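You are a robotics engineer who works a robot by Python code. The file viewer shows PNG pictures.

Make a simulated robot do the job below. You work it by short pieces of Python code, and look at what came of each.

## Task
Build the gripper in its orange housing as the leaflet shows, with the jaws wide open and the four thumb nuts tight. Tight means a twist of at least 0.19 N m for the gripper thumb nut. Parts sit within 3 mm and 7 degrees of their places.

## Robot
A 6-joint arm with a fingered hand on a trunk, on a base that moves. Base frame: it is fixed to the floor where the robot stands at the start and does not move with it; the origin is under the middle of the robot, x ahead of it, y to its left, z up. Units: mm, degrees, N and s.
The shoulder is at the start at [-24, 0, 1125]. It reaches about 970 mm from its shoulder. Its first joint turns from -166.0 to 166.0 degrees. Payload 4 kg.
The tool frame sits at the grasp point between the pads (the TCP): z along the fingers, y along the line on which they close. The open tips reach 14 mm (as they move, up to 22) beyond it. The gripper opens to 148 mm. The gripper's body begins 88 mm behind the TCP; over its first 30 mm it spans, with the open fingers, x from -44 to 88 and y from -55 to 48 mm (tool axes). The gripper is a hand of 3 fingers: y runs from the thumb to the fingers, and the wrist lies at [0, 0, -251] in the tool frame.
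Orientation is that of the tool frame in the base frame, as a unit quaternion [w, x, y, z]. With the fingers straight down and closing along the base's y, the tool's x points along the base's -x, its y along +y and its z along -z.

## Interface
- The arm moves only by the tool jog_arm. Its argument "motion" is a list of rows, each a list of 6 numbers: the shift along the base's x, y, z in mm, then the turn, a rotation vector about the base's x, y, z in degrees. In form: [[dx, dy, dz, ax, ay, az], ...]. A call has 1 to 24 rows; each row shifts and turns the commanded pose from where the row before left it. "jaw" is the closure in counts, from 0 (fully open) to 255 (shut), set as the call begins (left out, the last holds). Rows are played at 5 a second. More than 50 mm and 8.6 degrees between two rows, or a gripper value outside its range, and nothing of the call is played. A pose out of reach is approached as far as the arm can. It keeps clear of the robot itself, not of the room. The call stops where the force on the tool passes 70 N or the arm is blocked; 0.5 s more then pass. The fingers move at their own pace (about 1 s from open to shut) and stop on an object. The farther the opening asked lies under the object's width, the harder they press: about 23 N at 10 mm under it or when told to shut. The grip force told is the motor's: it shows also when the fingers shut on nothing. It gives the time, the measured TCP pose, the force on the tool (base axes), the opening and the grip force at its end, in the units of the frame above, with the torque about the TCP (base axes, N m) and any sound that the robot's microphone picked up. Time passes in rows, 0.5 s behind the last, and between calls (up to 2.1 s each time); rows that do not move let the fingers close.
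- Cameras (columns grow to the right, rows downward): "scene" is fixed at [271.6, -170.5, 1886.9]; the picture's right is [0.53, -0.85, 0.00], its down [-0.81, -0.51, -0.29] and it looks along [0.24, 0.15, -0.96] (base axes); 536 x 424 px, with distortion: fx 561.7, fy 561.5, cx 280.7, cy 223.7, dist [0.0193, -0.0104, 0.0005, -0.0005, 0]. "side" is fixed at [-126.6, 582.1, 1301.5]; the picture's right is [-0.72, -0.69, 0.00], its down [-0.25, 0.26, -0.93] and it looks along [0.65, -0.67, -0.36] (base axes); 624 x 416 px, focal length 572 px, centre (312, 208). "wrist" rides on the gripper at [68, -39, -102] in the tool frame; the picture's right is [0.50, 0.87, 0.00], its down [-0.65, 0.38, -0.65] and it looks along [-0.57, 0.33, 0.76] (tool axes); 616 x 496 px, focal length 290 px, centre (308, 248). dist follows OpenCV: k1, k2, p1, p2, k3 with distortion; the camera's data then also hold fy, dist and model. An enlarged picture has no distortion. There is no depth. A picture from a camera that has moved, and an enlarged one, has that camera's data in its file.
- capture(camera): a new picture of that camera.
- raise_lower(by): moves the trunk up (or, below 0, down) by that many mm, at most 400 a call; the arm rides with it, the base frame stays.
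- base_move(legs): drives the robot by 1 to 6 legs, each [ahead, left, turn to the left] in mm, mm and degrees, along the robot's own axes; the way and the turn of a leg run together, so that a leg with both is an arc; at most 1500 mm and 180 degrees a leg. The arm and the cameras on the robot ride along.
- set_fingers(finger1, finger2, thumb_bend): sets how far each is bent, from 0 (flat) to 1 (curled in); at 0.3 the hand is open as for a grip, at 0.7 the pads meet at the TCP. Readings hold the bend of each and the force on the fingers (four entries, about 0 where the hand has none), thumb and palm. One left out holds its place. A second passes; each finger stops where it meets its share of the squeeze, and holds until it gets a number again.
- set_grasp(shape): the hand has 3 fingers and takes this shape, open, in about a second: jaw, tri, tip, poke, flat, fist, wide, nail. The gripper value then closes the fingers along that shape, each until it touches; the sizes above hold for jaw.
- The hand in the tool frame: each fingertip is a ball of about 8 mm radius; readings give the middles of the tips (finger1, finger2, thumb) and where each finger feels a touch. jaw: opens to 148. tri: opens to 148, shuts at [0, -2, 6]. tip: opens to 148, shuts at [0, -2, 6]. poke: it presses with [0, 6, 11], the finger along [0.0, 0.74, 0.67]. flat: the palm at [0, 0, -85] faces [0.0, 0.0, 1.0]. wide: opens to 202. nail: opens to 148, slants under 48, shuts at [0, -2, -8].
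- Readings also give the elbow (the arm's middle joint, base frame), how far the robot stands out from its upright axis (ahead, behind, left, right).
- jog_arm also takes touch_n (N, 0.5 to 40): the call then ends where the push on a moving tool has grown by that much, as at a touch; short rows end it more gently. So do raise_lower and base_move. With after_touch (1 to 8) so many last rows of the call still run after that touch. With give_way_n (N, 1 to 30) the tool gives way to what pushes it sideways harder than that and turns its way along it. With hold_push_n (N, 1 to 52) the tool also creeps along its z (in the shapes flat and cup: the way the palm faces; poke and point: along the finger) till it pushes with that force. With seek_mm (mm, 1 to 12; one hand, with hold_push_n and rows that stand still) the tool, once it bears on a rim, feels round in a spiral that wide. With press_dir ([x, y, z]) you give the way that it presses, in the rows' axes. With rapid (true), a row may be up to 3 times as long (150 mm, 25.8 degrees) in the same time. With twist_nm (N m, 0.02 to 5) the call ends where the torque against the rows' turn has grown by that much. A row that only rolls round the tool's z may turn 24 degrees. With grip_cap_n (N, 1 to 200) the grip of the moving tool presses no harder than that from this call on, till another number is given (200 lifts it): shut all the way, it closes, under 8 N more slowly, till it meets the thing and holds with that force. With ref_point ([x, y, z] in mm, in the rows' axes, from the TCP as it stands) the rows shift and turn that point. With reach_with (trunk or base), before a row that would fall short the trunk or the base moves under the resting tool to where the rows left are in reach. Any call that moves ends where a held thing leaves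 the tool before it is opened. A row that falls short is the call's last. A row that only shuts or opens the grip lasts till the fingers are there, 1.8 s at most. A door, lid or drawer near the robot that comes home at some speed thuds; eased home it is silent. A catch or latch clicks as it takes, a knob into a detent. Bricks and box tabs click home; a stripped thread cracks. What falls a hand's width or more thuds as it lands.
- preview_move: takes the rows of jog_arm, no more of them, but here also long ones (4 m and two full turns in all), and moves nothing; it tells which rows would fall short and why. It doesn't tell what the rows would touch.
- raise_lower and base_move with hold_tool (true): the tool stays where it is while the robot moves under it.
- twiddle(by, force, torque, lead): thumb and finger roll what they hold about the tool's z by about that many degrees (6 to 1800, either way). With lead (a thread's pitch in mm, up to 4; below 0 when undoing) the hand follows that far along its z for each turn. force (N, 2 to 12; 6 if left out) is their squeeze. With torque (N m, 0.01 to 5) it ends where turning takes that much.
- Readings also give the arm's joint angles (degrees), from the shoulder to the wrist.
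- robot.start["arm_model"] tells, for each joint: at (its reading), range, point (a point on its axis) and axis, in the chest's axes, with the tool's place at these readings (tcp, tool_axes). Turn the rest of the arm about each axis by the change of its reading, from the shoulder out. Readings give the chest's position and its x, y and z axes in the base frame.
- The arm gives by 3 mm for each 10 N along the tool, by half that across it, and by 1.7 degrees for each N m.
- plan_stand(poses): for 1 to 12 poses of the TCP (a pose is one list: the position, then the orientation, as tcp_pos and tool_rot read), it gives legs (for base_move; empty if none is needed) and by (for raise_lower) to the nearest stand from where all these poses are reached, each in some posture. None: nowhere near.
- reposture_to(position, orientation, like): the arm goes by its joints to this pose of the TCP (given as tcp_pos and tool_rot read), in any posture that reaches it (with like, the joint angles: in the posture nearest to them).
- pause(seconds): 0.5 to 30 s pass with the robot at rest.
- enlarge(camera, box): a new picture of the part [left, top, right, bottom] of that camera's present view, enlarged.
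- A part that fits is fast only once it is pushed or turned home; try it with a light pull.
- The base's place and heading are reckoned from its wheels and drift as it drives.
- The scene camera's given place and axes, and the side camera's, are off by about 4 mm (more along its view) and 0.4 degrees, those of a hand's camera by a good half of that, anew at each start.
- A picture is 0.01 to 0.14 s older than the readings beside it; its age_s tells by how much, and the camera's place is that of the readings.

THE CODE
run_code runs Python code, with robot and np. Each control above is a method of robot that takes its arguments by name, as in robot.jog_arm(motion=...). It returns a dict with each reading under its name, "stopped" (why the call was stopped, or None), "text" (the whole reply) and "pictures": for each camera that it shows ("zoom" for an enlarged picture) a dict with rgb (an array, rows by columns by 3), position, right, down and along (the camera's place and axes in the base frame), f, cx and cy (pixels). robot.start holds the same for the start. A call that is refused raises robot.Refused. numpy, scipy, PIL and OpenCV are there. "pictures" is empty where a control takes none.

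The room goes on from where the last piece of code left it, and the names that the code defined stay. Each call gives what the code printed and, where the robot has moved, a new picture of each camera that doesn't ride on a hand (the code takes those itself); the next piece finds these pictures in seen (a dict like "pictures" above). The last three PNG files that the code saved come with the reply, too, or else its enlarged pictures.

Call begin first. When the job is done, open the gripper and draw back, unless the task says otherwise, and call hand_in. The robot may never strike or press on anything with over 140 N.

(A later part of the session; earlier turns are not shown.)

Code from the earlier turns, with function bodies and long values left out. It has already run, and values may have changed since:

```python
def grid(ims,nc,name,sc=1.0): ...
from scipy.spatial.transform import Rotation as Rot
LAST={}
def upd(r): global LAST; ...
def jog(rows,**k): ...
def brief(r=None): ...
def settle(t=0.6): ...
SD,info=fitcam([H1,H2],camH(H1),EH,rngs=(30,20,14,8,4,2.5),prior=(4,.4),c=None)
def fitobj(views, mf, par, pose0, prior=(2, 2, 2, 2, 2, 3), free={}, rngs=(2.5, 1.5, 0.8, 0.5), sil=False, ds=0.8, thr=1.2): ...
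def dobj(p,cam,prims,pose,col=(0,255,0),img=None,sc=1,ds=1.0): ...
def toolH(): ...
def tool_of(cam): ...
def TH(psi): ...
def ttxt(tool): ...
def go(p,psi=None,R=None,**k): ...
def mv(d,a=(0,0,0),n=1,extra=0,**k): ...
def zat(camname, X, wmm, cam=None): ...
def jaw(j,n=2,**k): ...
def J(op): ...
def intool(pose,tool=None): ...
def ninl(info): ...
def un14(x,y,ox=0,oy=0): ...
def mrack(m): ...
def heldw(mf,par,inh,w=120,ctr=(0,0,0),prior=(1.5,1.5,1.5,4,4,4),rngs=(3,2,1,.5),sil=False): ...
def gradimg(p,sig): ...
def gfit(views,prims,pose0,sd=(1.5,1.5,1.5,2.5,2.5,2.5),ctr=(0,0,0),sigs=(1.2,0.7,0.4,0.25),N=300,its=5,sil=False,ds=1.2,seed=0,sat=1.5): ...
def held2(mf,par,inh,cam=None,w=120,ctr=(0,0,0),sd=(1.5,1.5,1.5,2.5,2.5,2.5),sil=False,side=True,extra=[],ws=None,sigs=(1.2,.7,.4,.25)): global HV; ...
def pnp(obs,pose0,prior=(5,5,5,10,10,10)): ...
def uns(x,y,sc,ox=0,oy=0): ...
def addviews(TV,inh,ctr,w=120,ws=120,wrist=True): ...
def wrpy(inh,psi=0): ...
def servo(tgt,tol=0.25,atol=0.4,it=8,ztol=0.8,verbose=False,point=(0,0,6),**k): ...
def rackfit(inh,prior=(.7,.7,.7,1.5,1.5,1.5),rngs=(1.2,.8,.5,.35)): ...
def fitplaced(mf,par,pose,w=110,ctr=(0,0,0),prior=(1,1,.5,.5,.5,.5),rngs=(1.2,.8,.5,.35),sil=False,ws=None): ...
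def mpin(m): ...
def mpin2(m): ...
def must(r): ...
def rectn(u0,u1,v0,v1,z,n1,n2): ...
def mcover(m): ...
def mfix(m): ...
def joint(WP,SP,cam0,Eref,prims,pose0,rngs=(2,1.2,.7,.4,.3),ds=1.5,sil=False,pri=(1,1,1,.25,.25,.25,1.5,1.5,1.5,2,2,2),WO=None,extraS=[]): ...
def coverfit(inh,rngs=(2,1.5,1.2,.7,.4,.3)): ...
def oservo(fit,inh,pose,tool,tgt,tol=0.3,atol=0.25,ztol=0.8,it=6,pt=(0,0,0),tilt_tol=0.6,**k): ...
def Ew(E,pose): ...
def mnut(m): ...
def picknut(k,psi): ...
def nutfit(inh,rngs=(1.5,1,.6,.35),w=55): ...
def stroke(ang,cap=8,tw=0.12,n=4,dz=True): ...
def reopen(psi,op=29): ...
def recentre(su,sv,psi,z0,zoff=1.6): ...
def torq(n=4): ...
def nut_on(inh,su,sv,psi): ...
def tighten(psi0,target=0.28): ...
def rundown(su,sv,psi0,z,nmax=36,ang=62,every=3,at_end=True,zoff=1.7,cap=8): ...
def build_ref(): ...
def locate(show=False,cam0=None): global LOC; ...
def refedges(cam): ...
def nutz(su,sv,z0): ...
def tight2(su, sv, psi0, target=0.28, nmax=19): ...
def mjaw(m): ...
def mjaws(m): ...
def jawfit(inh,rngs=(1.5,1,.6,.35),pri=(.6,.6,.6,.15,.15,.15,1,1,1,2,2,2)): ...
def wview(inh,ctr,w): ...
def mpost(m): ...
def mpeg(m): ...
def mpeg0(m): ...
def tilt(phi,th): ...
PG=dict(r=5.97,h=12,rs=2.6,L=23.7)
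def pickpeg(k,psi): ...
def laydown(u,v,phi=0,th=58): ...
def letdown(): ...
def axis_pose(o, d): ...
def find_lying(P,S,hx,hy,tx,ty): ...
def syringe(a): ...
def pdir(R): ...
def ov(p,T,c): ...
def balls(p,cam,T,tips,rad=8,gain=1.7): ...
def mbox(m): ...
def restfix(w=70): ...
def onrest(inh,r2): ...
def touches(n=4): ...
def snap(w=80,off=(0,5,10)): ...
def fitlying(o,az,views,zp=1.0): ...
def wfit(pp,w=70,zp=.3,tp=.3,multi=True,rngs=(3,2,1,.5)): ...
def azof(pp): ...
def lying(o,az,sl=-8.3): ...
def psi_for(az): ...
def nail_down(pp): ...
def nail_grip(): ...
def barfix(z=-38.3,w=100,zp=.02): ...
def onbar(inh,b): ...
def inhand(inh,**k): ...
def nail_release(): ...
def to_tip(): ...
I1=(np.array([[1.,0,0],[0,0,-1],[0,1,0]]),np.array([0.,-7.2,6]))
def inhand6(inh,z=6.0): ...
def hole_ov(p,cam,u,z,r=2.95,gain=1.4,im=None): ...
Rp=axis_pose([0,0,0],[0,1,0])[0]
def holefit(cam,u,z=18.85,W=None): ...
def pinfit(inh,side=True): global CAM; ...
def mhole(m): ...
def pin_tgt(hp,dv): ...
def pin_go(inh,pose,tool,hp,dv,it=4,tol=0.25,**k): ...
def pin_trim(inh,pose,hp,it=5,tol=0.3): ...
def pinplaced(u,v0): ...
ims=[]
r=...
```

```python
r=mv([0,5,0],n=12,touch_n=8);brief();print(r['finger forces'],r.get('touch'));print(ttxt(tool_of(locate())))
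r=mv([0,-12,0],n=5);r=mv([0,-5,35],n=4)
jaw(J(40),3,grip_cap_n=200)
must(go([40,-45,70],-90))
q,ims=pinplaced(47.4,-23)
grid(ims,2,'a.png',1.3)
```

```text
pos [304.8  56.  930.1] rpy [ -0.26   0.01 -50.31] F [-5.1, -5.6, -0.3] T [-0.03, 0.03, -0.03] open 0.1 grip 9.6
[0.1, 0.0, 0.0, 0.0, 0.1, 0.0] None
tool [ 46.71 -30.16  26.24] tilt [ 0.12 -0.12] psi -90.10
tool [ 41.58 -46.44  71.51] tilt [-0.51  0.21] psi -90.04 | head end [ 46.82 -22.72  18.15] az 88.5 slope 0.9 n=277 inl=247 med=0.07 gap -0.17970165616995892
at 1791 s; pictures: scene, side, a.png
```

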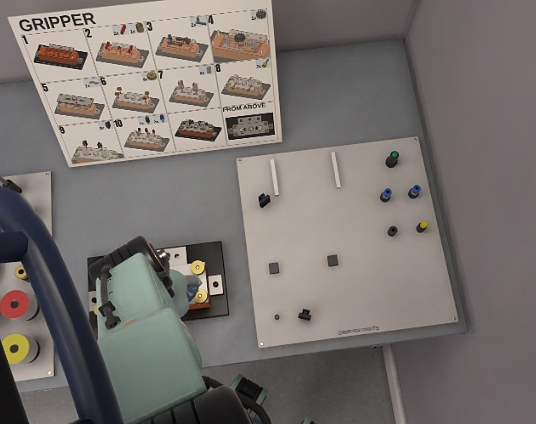

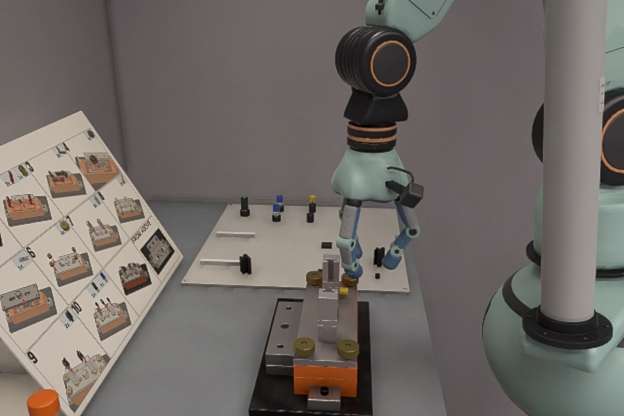

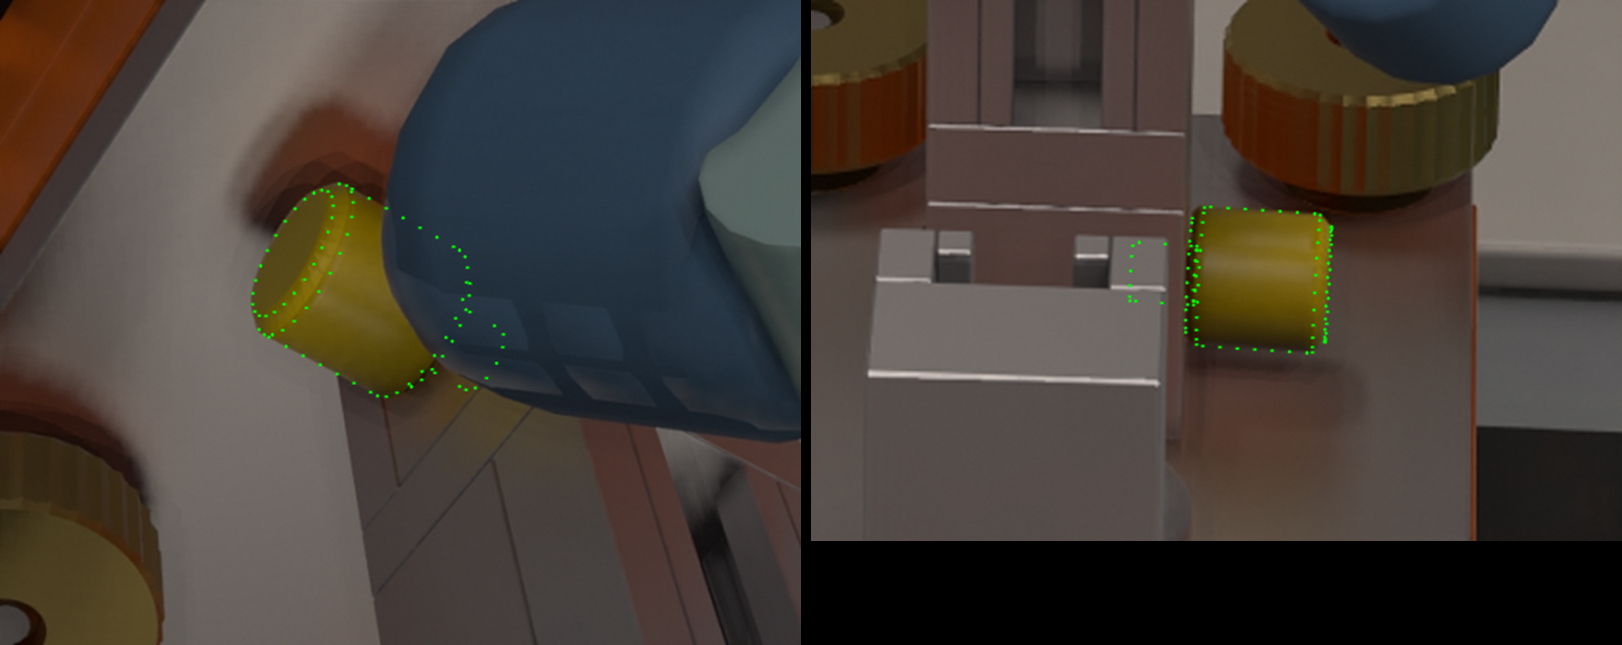

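```python
must(go([60,-50,110],-90));must(go([300,40,110],-60));
inh,ims=pickpeg('pin2',-30)
print(LAST['opening'],LAST['finger forces'])
if inh is not None:
    inh,im=heldw(mpeg,PG,inh,w=60,ctr=(0,0,-15),sil=True,prior=(1,1,1,3,3,.01),rngs=(2,1,.5));ims.append(im)
grid(ims,3,'a.png',1.)
```

```text
tool [500.86  56.91   8.77] tilt [ 0.31 -0.13] psi -29.97 | obj t=[499.77  56.91 -10.15] rpy=[-0.  0. -0.] n=78 inl=70 med=0.05 in tool [ 0.64  1.   18.91]
tool [500.01  56.05 -10.13] tilt [ 0.31 -0.13] psi -29.97 | obj t=[499.82  55.88 -10.13] rpy=[-0. -0.  0.] n=79 inl=68 med=0.07 in tool [ 0.24  0.08 -0.  ]
open 6.8 grip 3.2 [2.5, 2.6, 0.0, 0.0, 3.7, 0.0] [[10.8, 6.2, 6.5], [-11.2, 6.2, 6.0], [0.0, -10.2, 6.0]] [0.4, -1.6, 0.6]
open 7.3 grip 6.2 [5.0, 4.9, 0.0, 0.1, 5.9, 0.0] [[10.8, 6.2, 6.5], [-11.0, 6.1, 5.5], [0.0, -10.2, 6.0]] [0.9, -0.9, 0.0]
pos [ 663.3 -237.2  918.7] rpy [-0.14 -0.33  9.76] F [0.5, 0.9, 0.1] T [-0.01, 0.0, -0.03] open 7.3 grip 6.3
6.9 [5.7, 5.5, 0.1, 0.1, 5.3, 0.0]
in hand [-0.12  0.93 -0.76] world rpy [-0.65 -1.37 -0.11] n=48 inl=39 med=0.07
at 1806 s; pictures: scene, side, a.png
```

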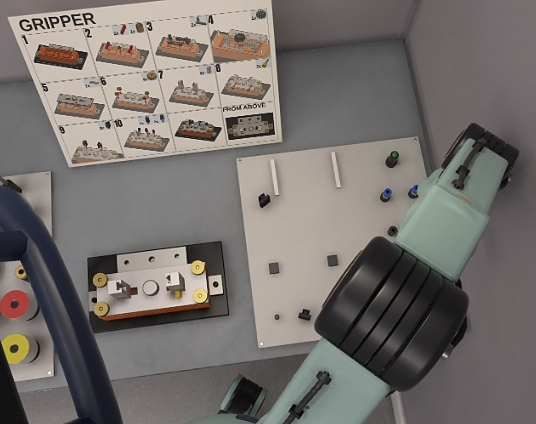

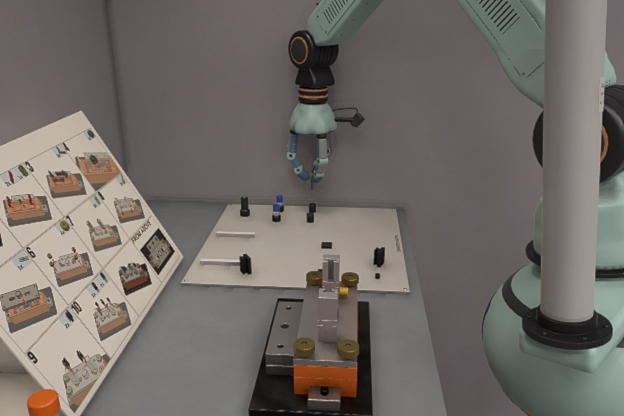

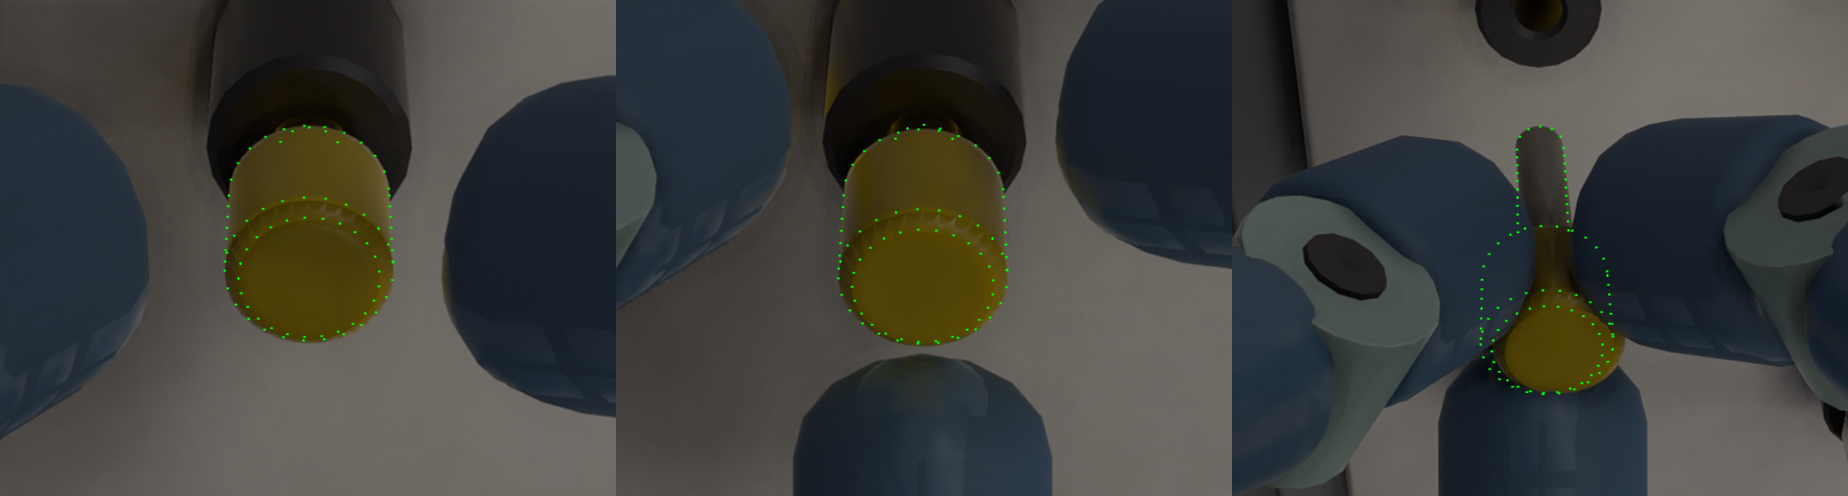

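```python
must(go([345,86,70],0,step=25))
R,ims=laydown(335,86)
print(LAST['finger forces'],LAST.get('touch'))
grid([np.clip(p['rgb']*1.4,0,255).astype(np.uint8) for p in ims],2,'a.png',1.2)
```

```text
[579.17 -92.01 923.86] every row is in reach | fingertips at the last pose, as now bent (base frame): [[574.0, -100.0, 916.0], [590.0, -86.0, 915.0], [587.0, -100.0, 929.0]]
tool [335.82  85.6  -16.86] tilt [ -0.3  -58.29] psi 0.52 [-38.9, 42.8, 0.0, 117.8, -84.6, 63.5, -15.6]
pos [580.7 -92.1 875.4] rpy [-58.32   0.15  40.11] F [-1.3, 0.2, 1.6] T [0.0, -0.05, 0.03] open 7.0 grip 5.7 STOP:stopped in row 14: the force on the tool changed by as much as was asked; the commanded pose now lies on the row's line, as far along as the tool got
tool [336.03  87.11 -28.46] tilt [ -0.3  -58.29] psi 0.52
[5.8, 5.4, 0.1, 0.1, 7.3, 0.1] [[5.2, 4.2, 4.5], [-6.3, 4.3, 5.0], [0.6, -3.9, 7.3]]
at 1817 s; pictures: scene, side, a.png
```

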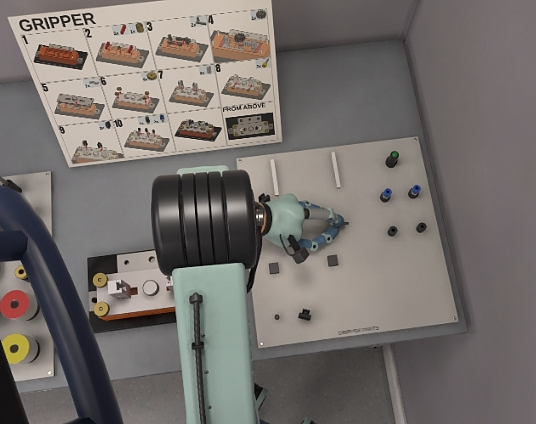

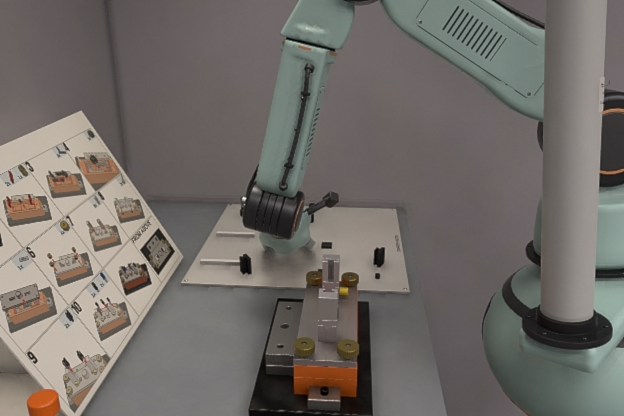

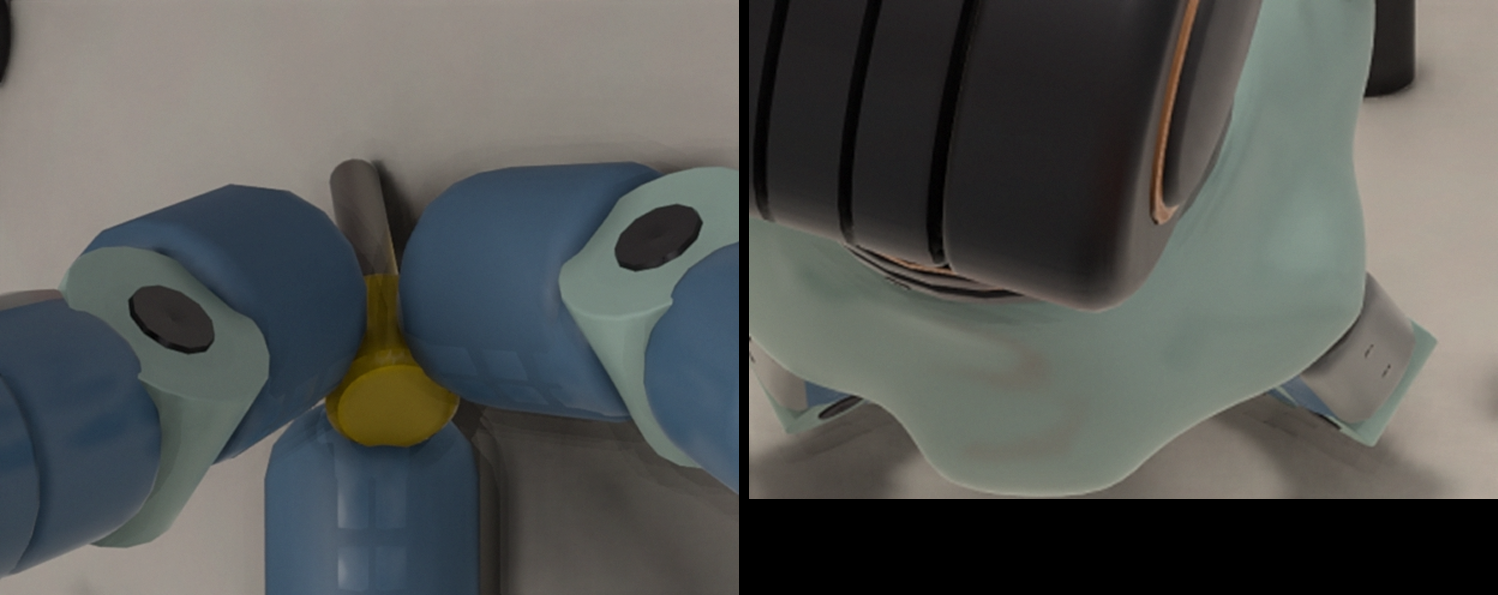

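```python
W=letdown()
P=zat('scene',[348,86,-40],90)
grid([np.clip(p['rgb']*1.4,0,255).astype(np.uint8) for p in (W,P)],2,'a.png',1.2)
```

```text
13 11.4 [0.4, 0.5, 0.7]
17 17.7 [-0.1, -0.8, 0.5]
21 20.6 [-0.2, 1.0, -0.4]
at 1826 s; pictures: scene, side, a.png
```

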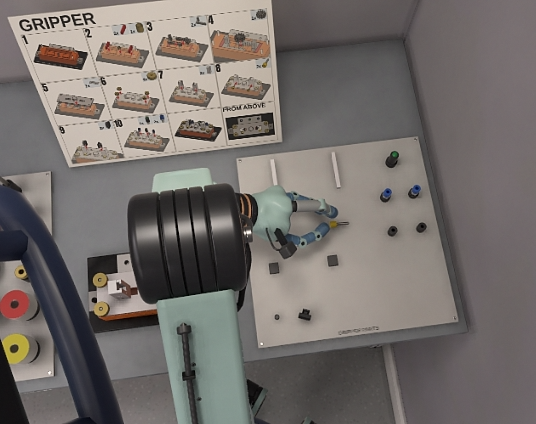

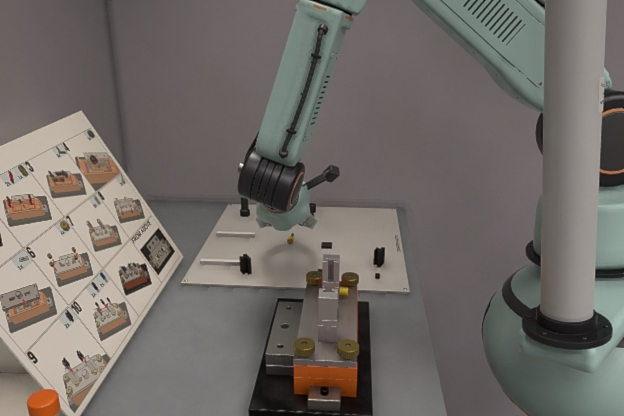

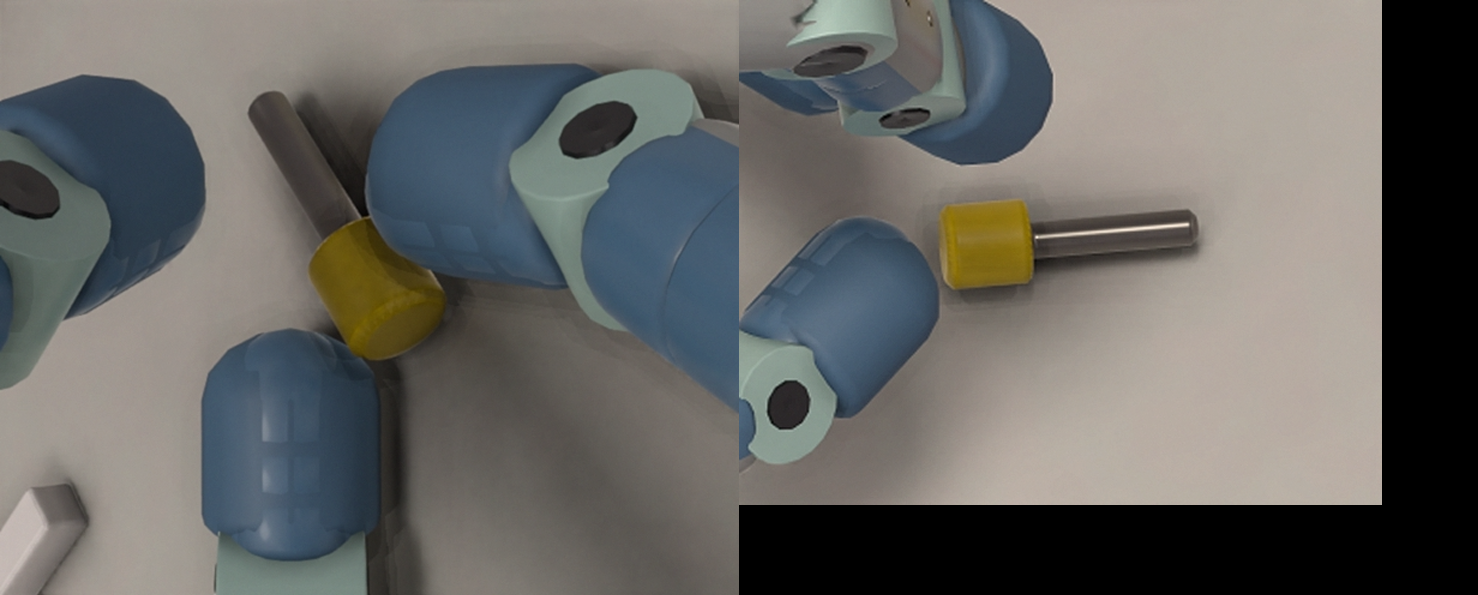

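```python
S=zat('side',[348,86,-40],90)
a=find_lying(P,S,(945-739)/1.2,246/1.2,(1197-739)/1.2,228/1.2)
must(go([320,86,70],R=R));must(go([340,86,70],0,astep=6));must(go([340,86,70],-90,astep=8));must(go([340,86,45],psi_for(azof(a)),astep=8))
upd(robot.set_grasp(shape='nail'));jaw(J(28),6,grip_cap_n=200)
pp,ims=nail_down(lying([a[1][0],a[1][1]-1,-38.3],azof(a)))
grid(ims,3,'a.png',1.)
```

```text
[331.67  88.7  -39.52] dir [ 1.   -0.04 -0.02] az -2.2635178061389762 slope -0.9353626641900524 n=503 inl=381 med=0.10
tool [340.49  85.25  44.14] tilt [-0.09  0.37] psi 177.46 | pin [331.81  88.92 -38.3 ] az -5.1 slope -8.2 n=170 inl=153 med=0.05 in tool [ 3.15 -9.37 82.39]
tool [337.72  89.6  -27.96] tilt [0.27 0.02] psi 174.71 | pin [332.04  89.88 -38.56] az -7.7 slope -8.1 n=135 inl=106 med=0.09 in tool [-0.2  -5.68 10.6 ]
tool [338.62  87.41 -44.16] tilt [0.16 0.05] psi 172.21 | pin [331.96  88.26 -38.51] az -8.2 slope -8.0 n=175 inl=157 med=0.07 in tool [-0.08 -6.71 -5.66]
tool [338.75  87.56 -47.96] tilt [0.16 0.05] psi 172.21 [0.3, 0.0, 0.4] [0.0, 0.5, 0.0, 0.1, 0.2, 0.0] [None, [-16.0, 8.5, -0.2], None] True
tool [338.75  87.56 -47.96] tilt [0.16 0.05] psi 172.21 | pin [332.17  88.53 -38.53] az -8.4 slope -7.9 n=175 inl=157 med=0.07 in tool [ 0.04 -6.64 -9.44]
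at 1847 s; pictures: scene, side, a.png
```

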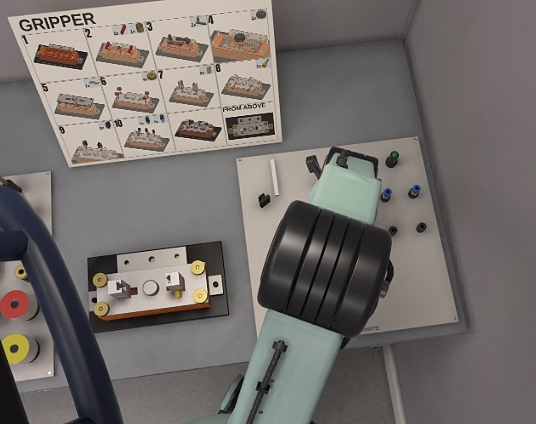

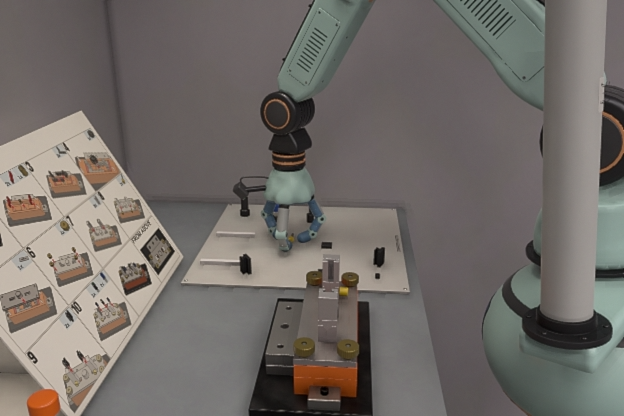

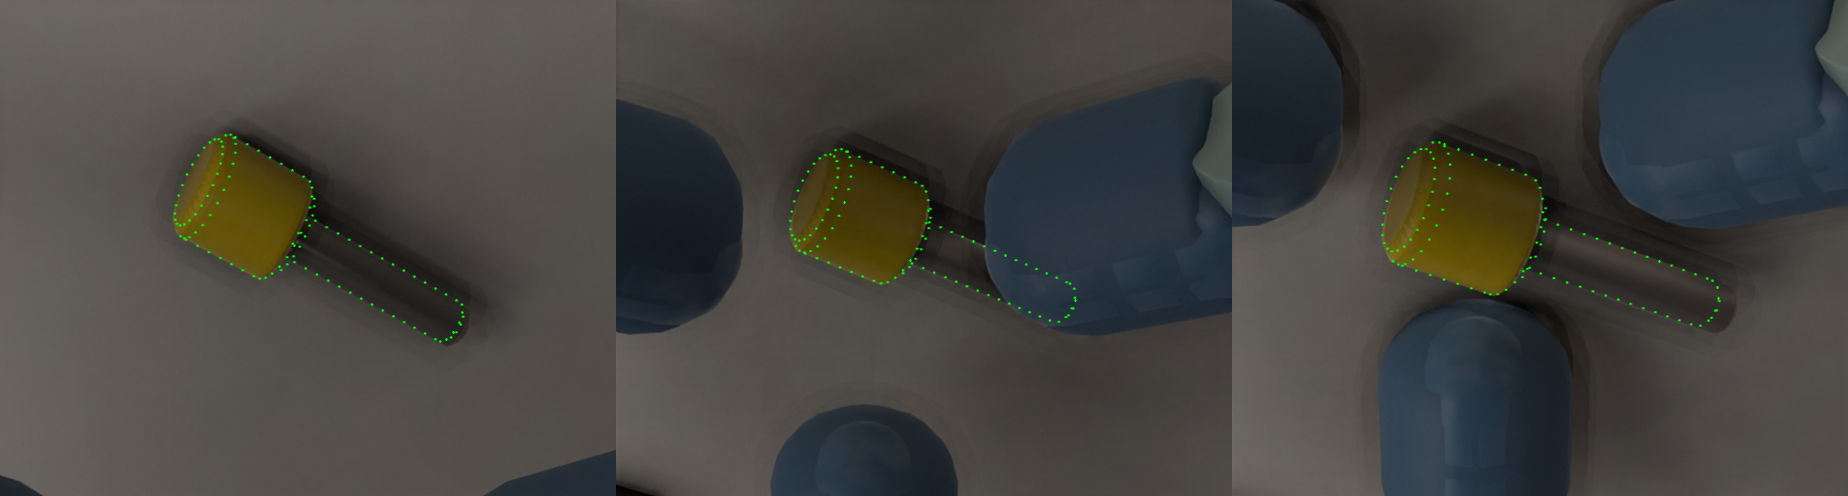

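```python
mv([0,0,2.5])
pp,im=wfit(lying([331.5,88.5,-39.3],-2.3,0),w=60)
T=toolH();psi=psi_for(azof(pp));R=TH(psi);e=pp[1]+R@[0,7.1,0]-T[1]
da=Rot.from_matrix(R@T[0].T).as_rotvec(degrees=True)[2]
mv([e[0],e[1],0],[0,0,da],n=2,touch_n=2.5)
r=mv([0,0,-5],n=8,touch_n=2.5);print(ttxt(toolH()),r['contact_force'],r['finger forces'],r.get('touch'),bool(r['stopped']))
pp,im1=wfit(pp,w=60,multi=False);it=intool(pp)[1];ims=[im1]
if abs(it[0])<1.3 and abs(it[1]+7.1)<1.3:
    inh,im0=nail_grip();ims.append(im0)
grid(ims,2,'a.png',1.2)
```

```text
tool [337.99  88.06 -45.66] tilt [0.16 0.05] psi 172.21 | pin [331.26  88.31 -39.41] az -2.6 slope -0.3 n=186 inl=182 med=0.03 in tool [-0.68 -6.7  -6.26]
tool [339.44  87.77 -47.96] tilt [0.27 0.01] psi 177.35 [0.3, 0.8, 0.9] [0.1, 0.3, 0.0, 0.1, 0.0, 0.1] None True
tool [339.44  87.77 -47.96] tilt [0.27 0.01] psi 177.35 | pin [332.39  87.65 -39.48] az -2.9 slope -0.5 n=185 inl=173 med=0.06 in tool [-0.48 -7.03 -8.48]
12.5 [4.2, 4.3, 0.0, 0.1, 2.8, 0.0] [[11.7, 6.4, -9.7], [-12.5, 5.7, -10.5], [0.0, -13.2, -9.4]] [[7.5, 5.4, -6.1], [-7.2, 4.5, -6.0], [-0.2, -8.5, -7.9]]
12.5 [3.2, 3.0, 0.0, 0.0, 2.4, 0.0] [[11.7, 6.4, -9.7], [-12.5, 5.7, -10.5], [0.0, -13.2, -9.4]] [[6.0, 3.3, -8.2], [-5.2, 4.6, -7.2], [0.5, -7.3, -9.0]] None
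in hand [ 0.09 -6.66 -8.85] world rpy [-87.06   0.14  87.03] n=72 inl=72 med=0.04
az -3.0 slope -2.9 tool [338.6   89.25 -34.66] tilt [ 0.12 -0.06] psi 177.35
at 1854 s; pictures: scene, side, a.png
```

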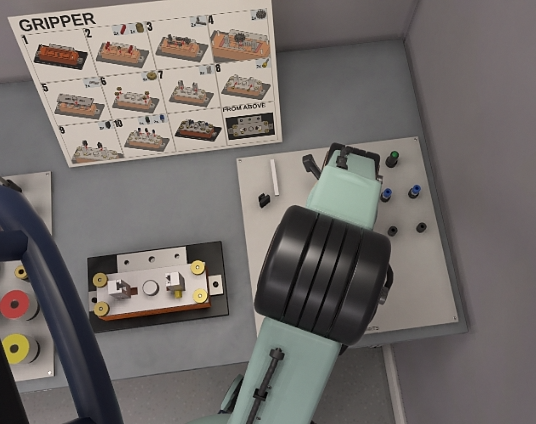

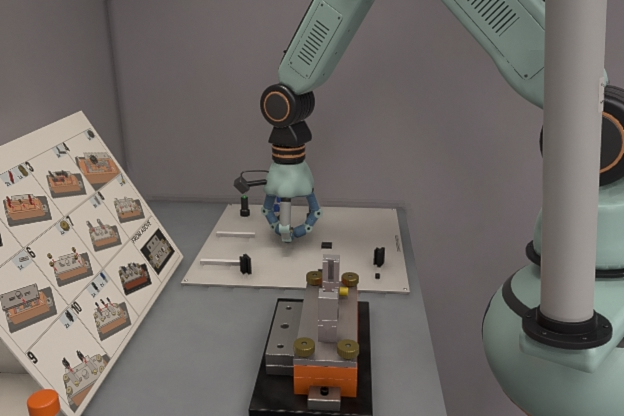

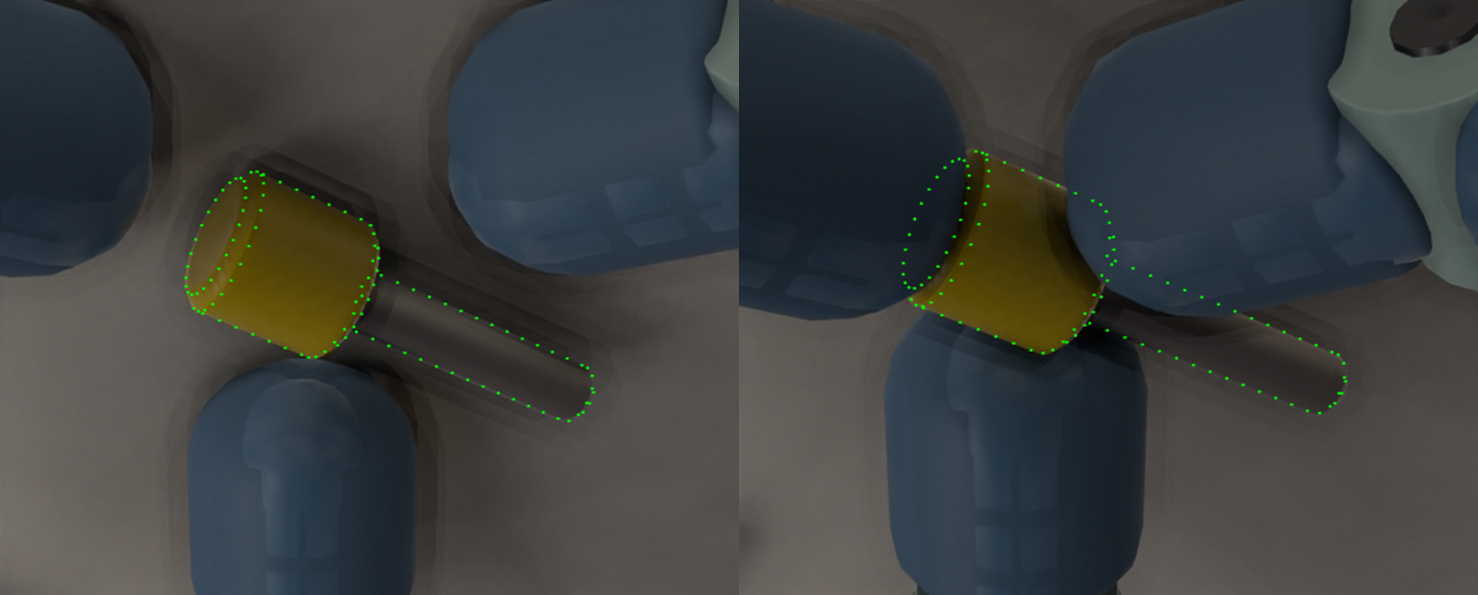

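```python
must(go([340,95,-10],177.4-360,step=10));must(go([352,125,-10],-90,step=12,astep=5));must(go([345,135,-18],-90,step=10))
inh,im0=inhand(inh)
b,_=barfix();e=onbar(inh,b);mv([e[0]-1,e[1],0],n=4);must(mv([0,0,e[2]+4],n=5,touch_n=2))
for k in range(3):
    b,im1=barfix();e=onbar(inh,b)
    if abs(e[0])<0.5 and abs(e[1])<1.3: break
    mv([e[0]*.7,e[1]*.7,0])
r=mv([0,0,-7],n=12,touch_n=1.3);brief()
inh,im0=inhand(inh);T=toolH();zt=(T[1]+T[0]@(inh[1]+inh[0]@[0,0,-10]))[2]-6;print('top',zt)
b,im1=barfix(z=zt);e=onbar(inh,b)
grid([im0,im1,zat('side',[359,170,-33],70)['rgb']],3,'a.png',1.)
```

```text
in hand [ 0.16 -6.65 -8.67] world rpy [-87.43   0.31 179.39] n=60 inl=59 med=0.02
az 89.4 slope -2.6
tool [345.08 134.78 -16.88] tilt [0.28 0.13] psi -89.90 bar t=[359.5 196.6 -38.3] rpy=[-0.   -0.01  0.09] n=191 inl=148 med=0.12
err [ 14.59  30.29 -23.81] az 89.4 slope -2.6
tool [359.97 165.59 -37.09] tilt [0.28 0.13] psi -89.90 bar t=[360.34 196.1  -38.3 ] rpy=[-0.01 -0.    0.16] n=191 inl=121 med=0.15
err [ 0.59 -1.01 -3.59] az 89.4 slope -2.6
tool [360.15 165.18 -38.19] tilt [0.24 0.24] psi -89.90 bar t=[359.78 196.24 -38.3 ] rpy=[-0.   -0.01  0.3 ] n=181 inl=141 med=0.13
err [-0.08 -0.45 -2.49] az 89.4 slope -2.5
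pos [656.  -60.6 862.4] rpy [  0.25  -0.26 -50.06] F [-0.1, 0.2, 0.5] T [-0.01, -0.01, 0.01] open 11.9 grip 4.8 STOP:stopped in row 9: the force on the tool changed by as much as was asked; the commanded pose now lies on the row's line, as far along as the tool got
in hand [ 0.05 -7.18 -8.67] world rpy [-88.93   0.25 179.92] n=60 inl=59 med=0.05
az 89.9 slope -1.1
top -39.03857653166909
tool [360.08 165.1  -41.49] tilt [0.24 0.24] psi -89.90 bar t=[360.55 196.34 -39.04] rpy=[-0.   -0.    0.22] n=218 inl=151 med=0.12
err [ 0.66  0.25 -0.07] az 89.9 slope -1.1
at 1867 s; pictures: scene, side, a.png
```

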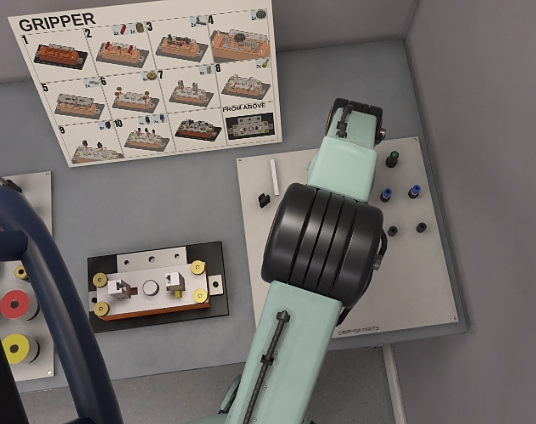

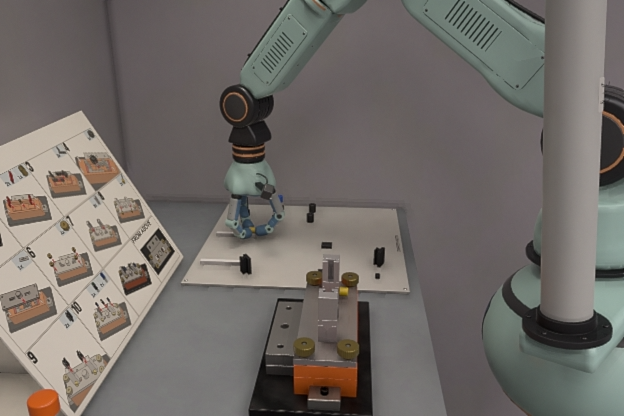

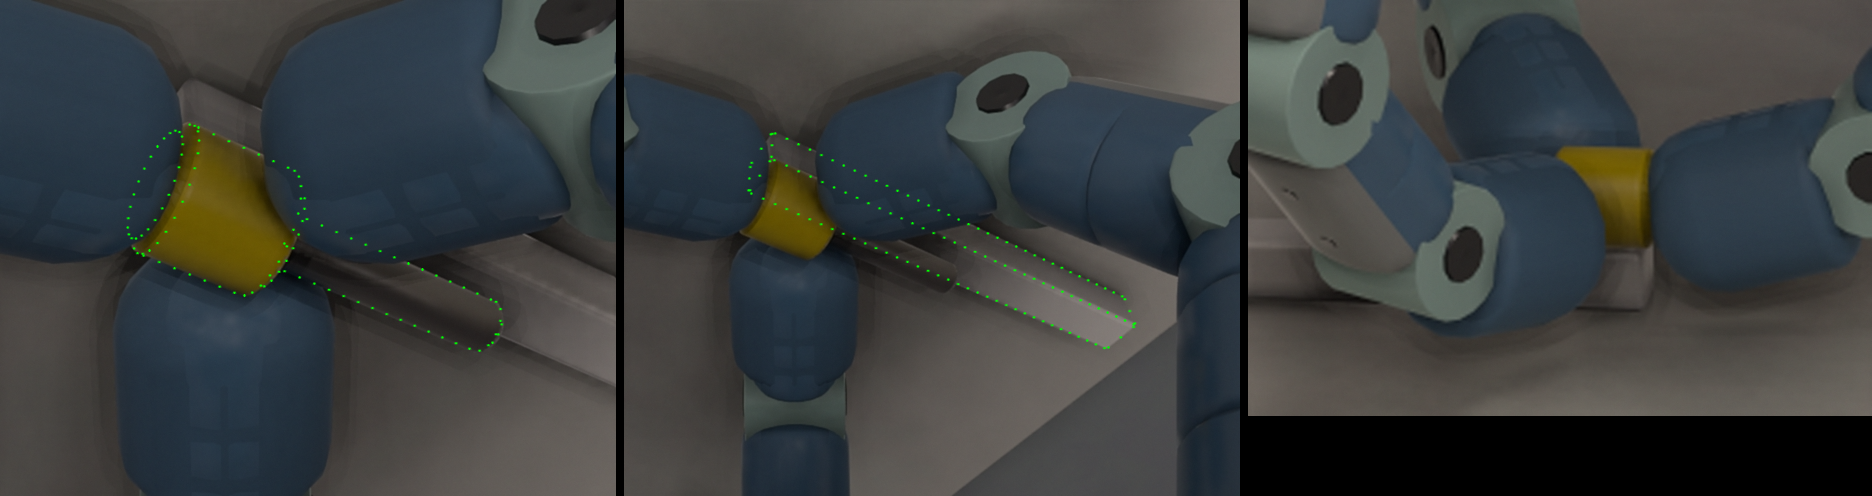

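```python
ims0,X=nail_release()
pp,ims=to_tip()
grid([np.clip(ims0[1]*1.4,0,255).astype(np.uint8)]+ims[1:],3,'a.png',1.)
```

```text
14 14.0 [-0.2, 0.0, 0.7]
17 17.1 [0.2, 0.2, 0.6]
22 21.1 [-0.3, 0.2, 0.5]
28 27.4 [0.6, 0.4, -0.6]
tool [360.08 165.1  -41.79] tilt [0.24 0.24] psi -89.90 | pin [361.06 157.5  -32.82] az 90.8 slope -0.1 n=180 inl=161 med=0.04 in tool [-1.   -7.56 -8.99]
tool [359.7  164.79  -9.59] tilt [0.28 0.13] psi -89.90 | pin [360.28 157.32 -32.81] az 90.7 slope -0.2 n=150 inl=141 med=0.08 in tool [-0.45 -7.52 23.21]
tool [360.2  164.62 -25.09] tilt [0.28 0.13] psi -89.90 | pin [360.1  156.48 -31.1 ] az 90.5 slope -0.4 n=185 inl=178 med=0.09 in tool [ 0.15 -8.15  5.99]
tool [360.82 164.11 -24.39] tilt [0.24 0.24] psi -89.90 | pin [360.74 156.97 -30.39] az 90.5 slope -0.6 n=186 inl=177 med=0.08 in tool [ 0.12 -7.16  5.97]
at 1884 s; pictures: scene, side, a.png
```

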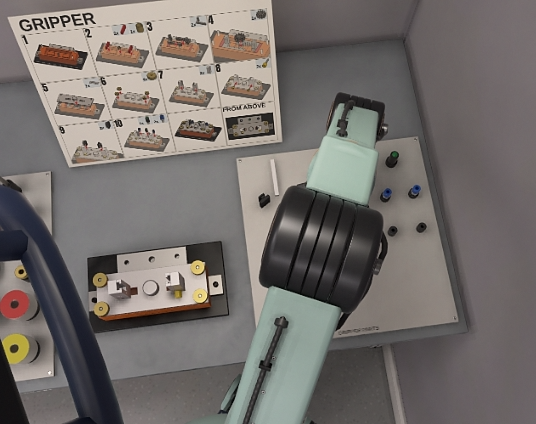

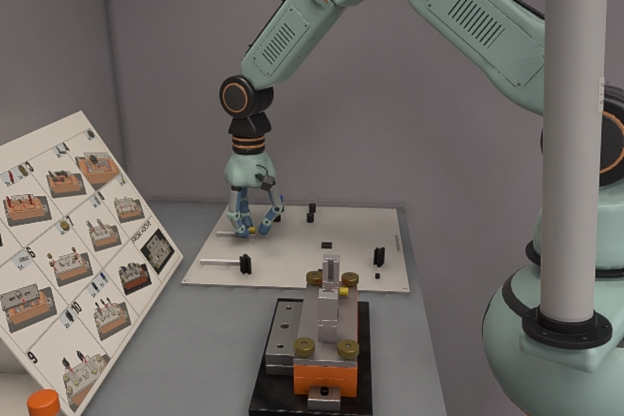

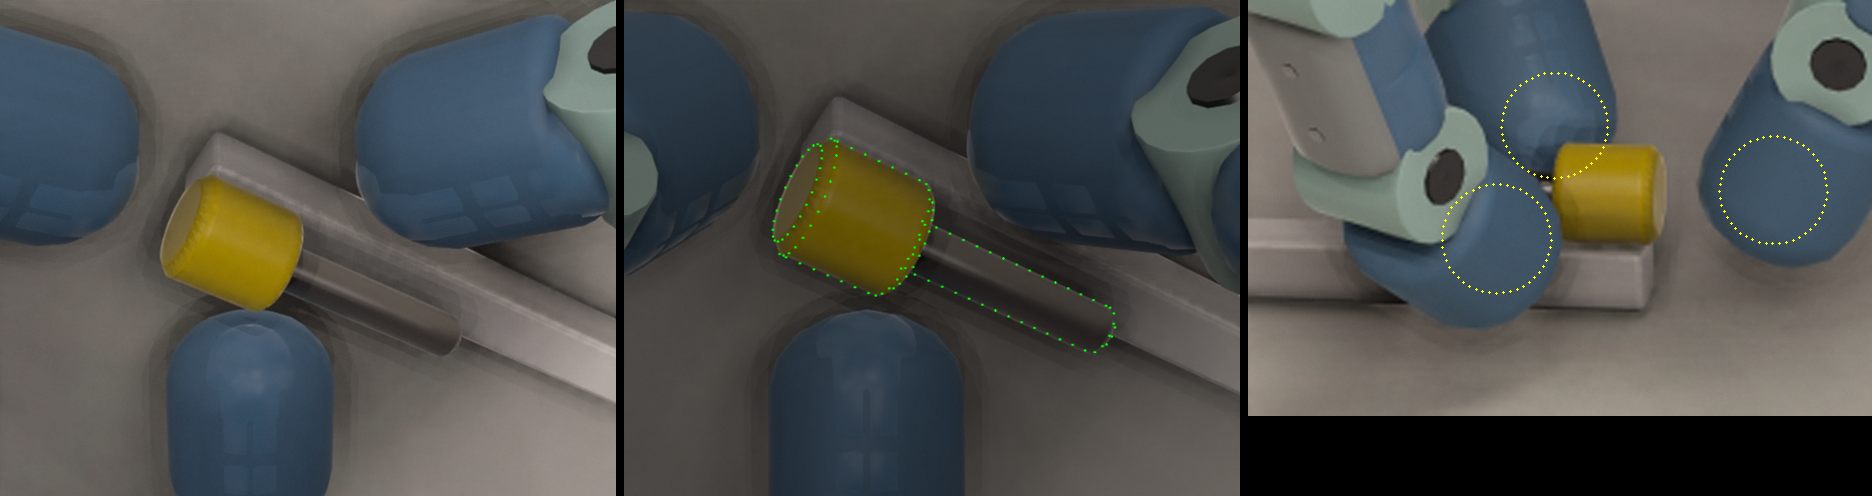

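```python
mv([0,0,-0.2])
r=jaw(255,1,grip_cap_n=3);jog([[0]*6]*2);touches(3)
inh,im0=inhand6(I1,5.6);ims=[im0]
if 10<LAST['opening']<14.5:
    r=mv([0,0,4],n=3);touches(3);inh,im=inhand6(inh,5.6);ims.append(im)
    settle(4);touches(2);inh,im=inhand6(inh,5.6);ims.append(im)
grid(ims,3,'a.png',1.)
```

```text
open 10.5 grip 3.0 [2.7, 2.5, 0.0, 0.1, 2.6, 0.1] F [0.2, -0.2, 0.3] 
 tips [[12.6, 7.1, 6.4], [-11.0, 7.3, 6.6], [-0.1, -11.6, 6.1]] 
 touch [[7.1, 5.0, 7.4], [-4.6, 5.9, 6.1], [-0.4, -6.3, 5.8]]
in hand [ 0.2 -6.3  5.6] world rpy [ -90.11    0.24 -179.26] n=80 inl=50 med=0.15
az 90.7 slope 0.1
open 10.6 grip 2.9 [2.6, 2.4, 0.0, 0.0, 2.1, 0.1] F [-0.1, 0.2, -0.3] 
 tips [[12.9, 7.2, 5.9], [-11.6, 6.1, 6.6], [-0.1, -11.6, 6.1]] 
 touch [[6.3, 5.0, 6.4], [-4.8, 5.5, 7.1], [-0.1, -5.3, 5.9]]
in hand [ 0.44 -5.78  5.6 ] world rpy [ -89.16    0.24 -179.86] n=69 inl=47 med=0.12
az 90.1 slope -0.8
open 11.1 grip 3.1 [2.8, 2.4, 0.1, 0.1, 1.9, 0.0] F [0.4, -1.0, 0.4] 
 tips [[12.3, 6.7, 5.4], [-10.4, 6.1, 5.8], [-0.1, -11.6, 6.1]] 
 touch [[6.6, 5.2, 6.0], [-5.0, 6.6, 5.9], [-0.1, -5.8, 5.9]]
in hand [-0.04 -5.47  5.6 ] world rpy [ -88.1     0.24 -175.94] n=66 inl=62 med=0.05
az 94.1 slope -1.9
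at 1894 s; pictures: scene, side, a.png
```

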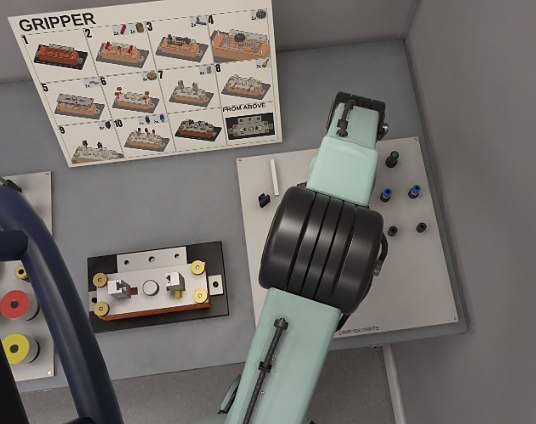

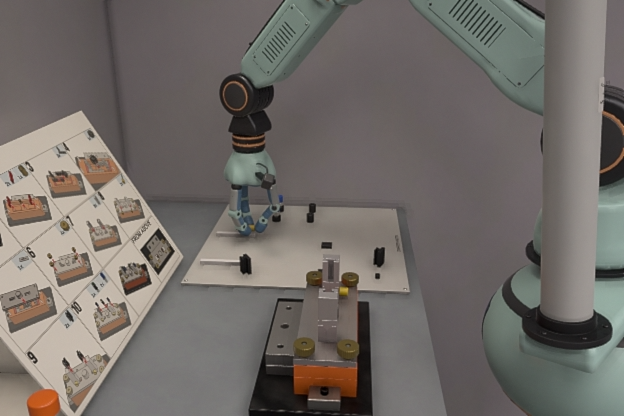

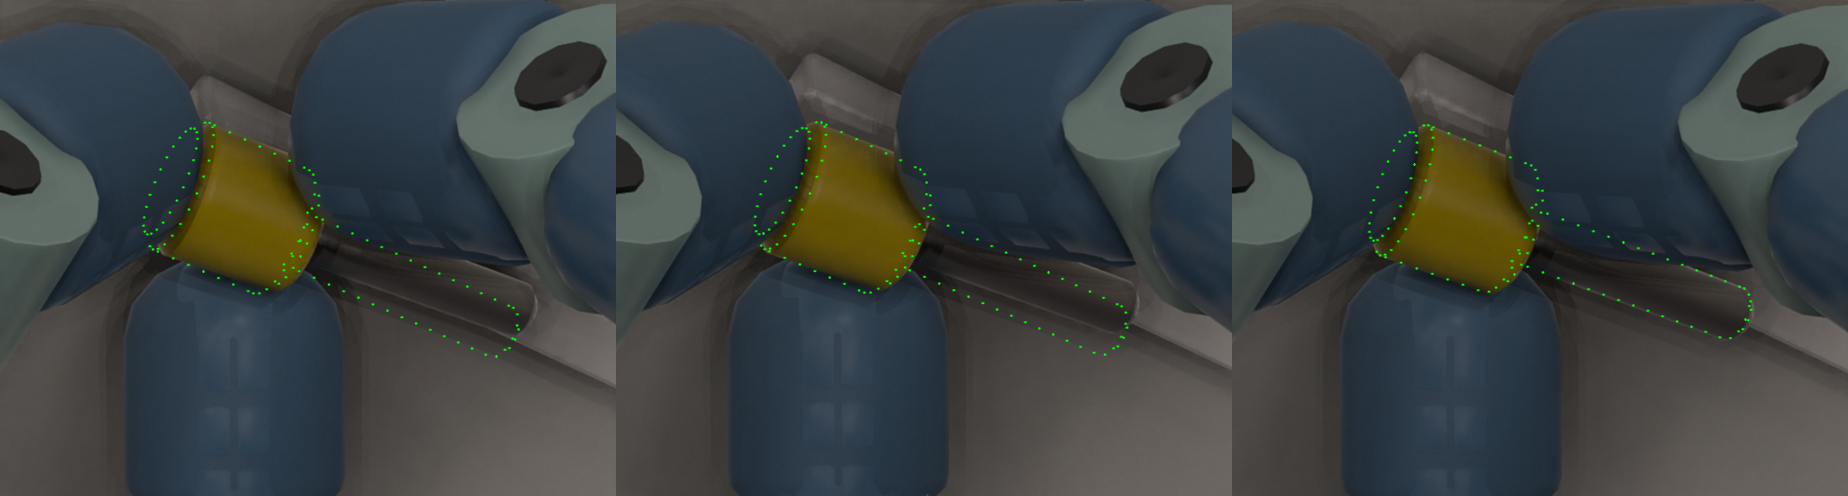

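```python
ims=[]
for i in range(2):
    settle(6);touches(2);inh,im=inhand6(inh,5.6);ims.append(im)
grid(ims,2,'a.png',1.)
```

```text
open 10.9 grip 3.4 [2.5, 2.4, 0.1, 0.0, 1.7, 0.1] F [-0.1, 0.8, 0.2] 
 tips [[13.9, 7.5, 6.3], [-10.4, 6.1, 5.8], [-0.1, -11.6, 6.1]] 
 touch [[6.8, 5.0, 6.7], [-4.6, 6.4, 6.4], [0.7, -4.8, 6.8]]
in hand [ 0.03 -5.21  5.6 ] world rpy [ -86.46    0.23 -174.06] n=62 inl=60 med=0.04
az 95.9 slope -3.5
open 11.1 grip 2.8 [2.9, 2.4, 0.0, 0.1, 1.8, 0.0] F [0.1, 0.0, -0.2] 
 tips [[12.0, 7.6, 5.5], [-11.0, 6.0, 5.7], [-0.1, -11.6, 6.1]] 
 touch [[7.5, 5.4, 6.8], [-5.4, 5.8, 6.6], [0.4, -5.8, 5.8]]
in hand [-0.26 -5.09  5.6 ] world rpy [ -86.28    0.24 -175.35] n=65 inl=62 med=0.11
az 94.6 slope -3.7
at 1907 s; pictures: scene, side, a.png
```

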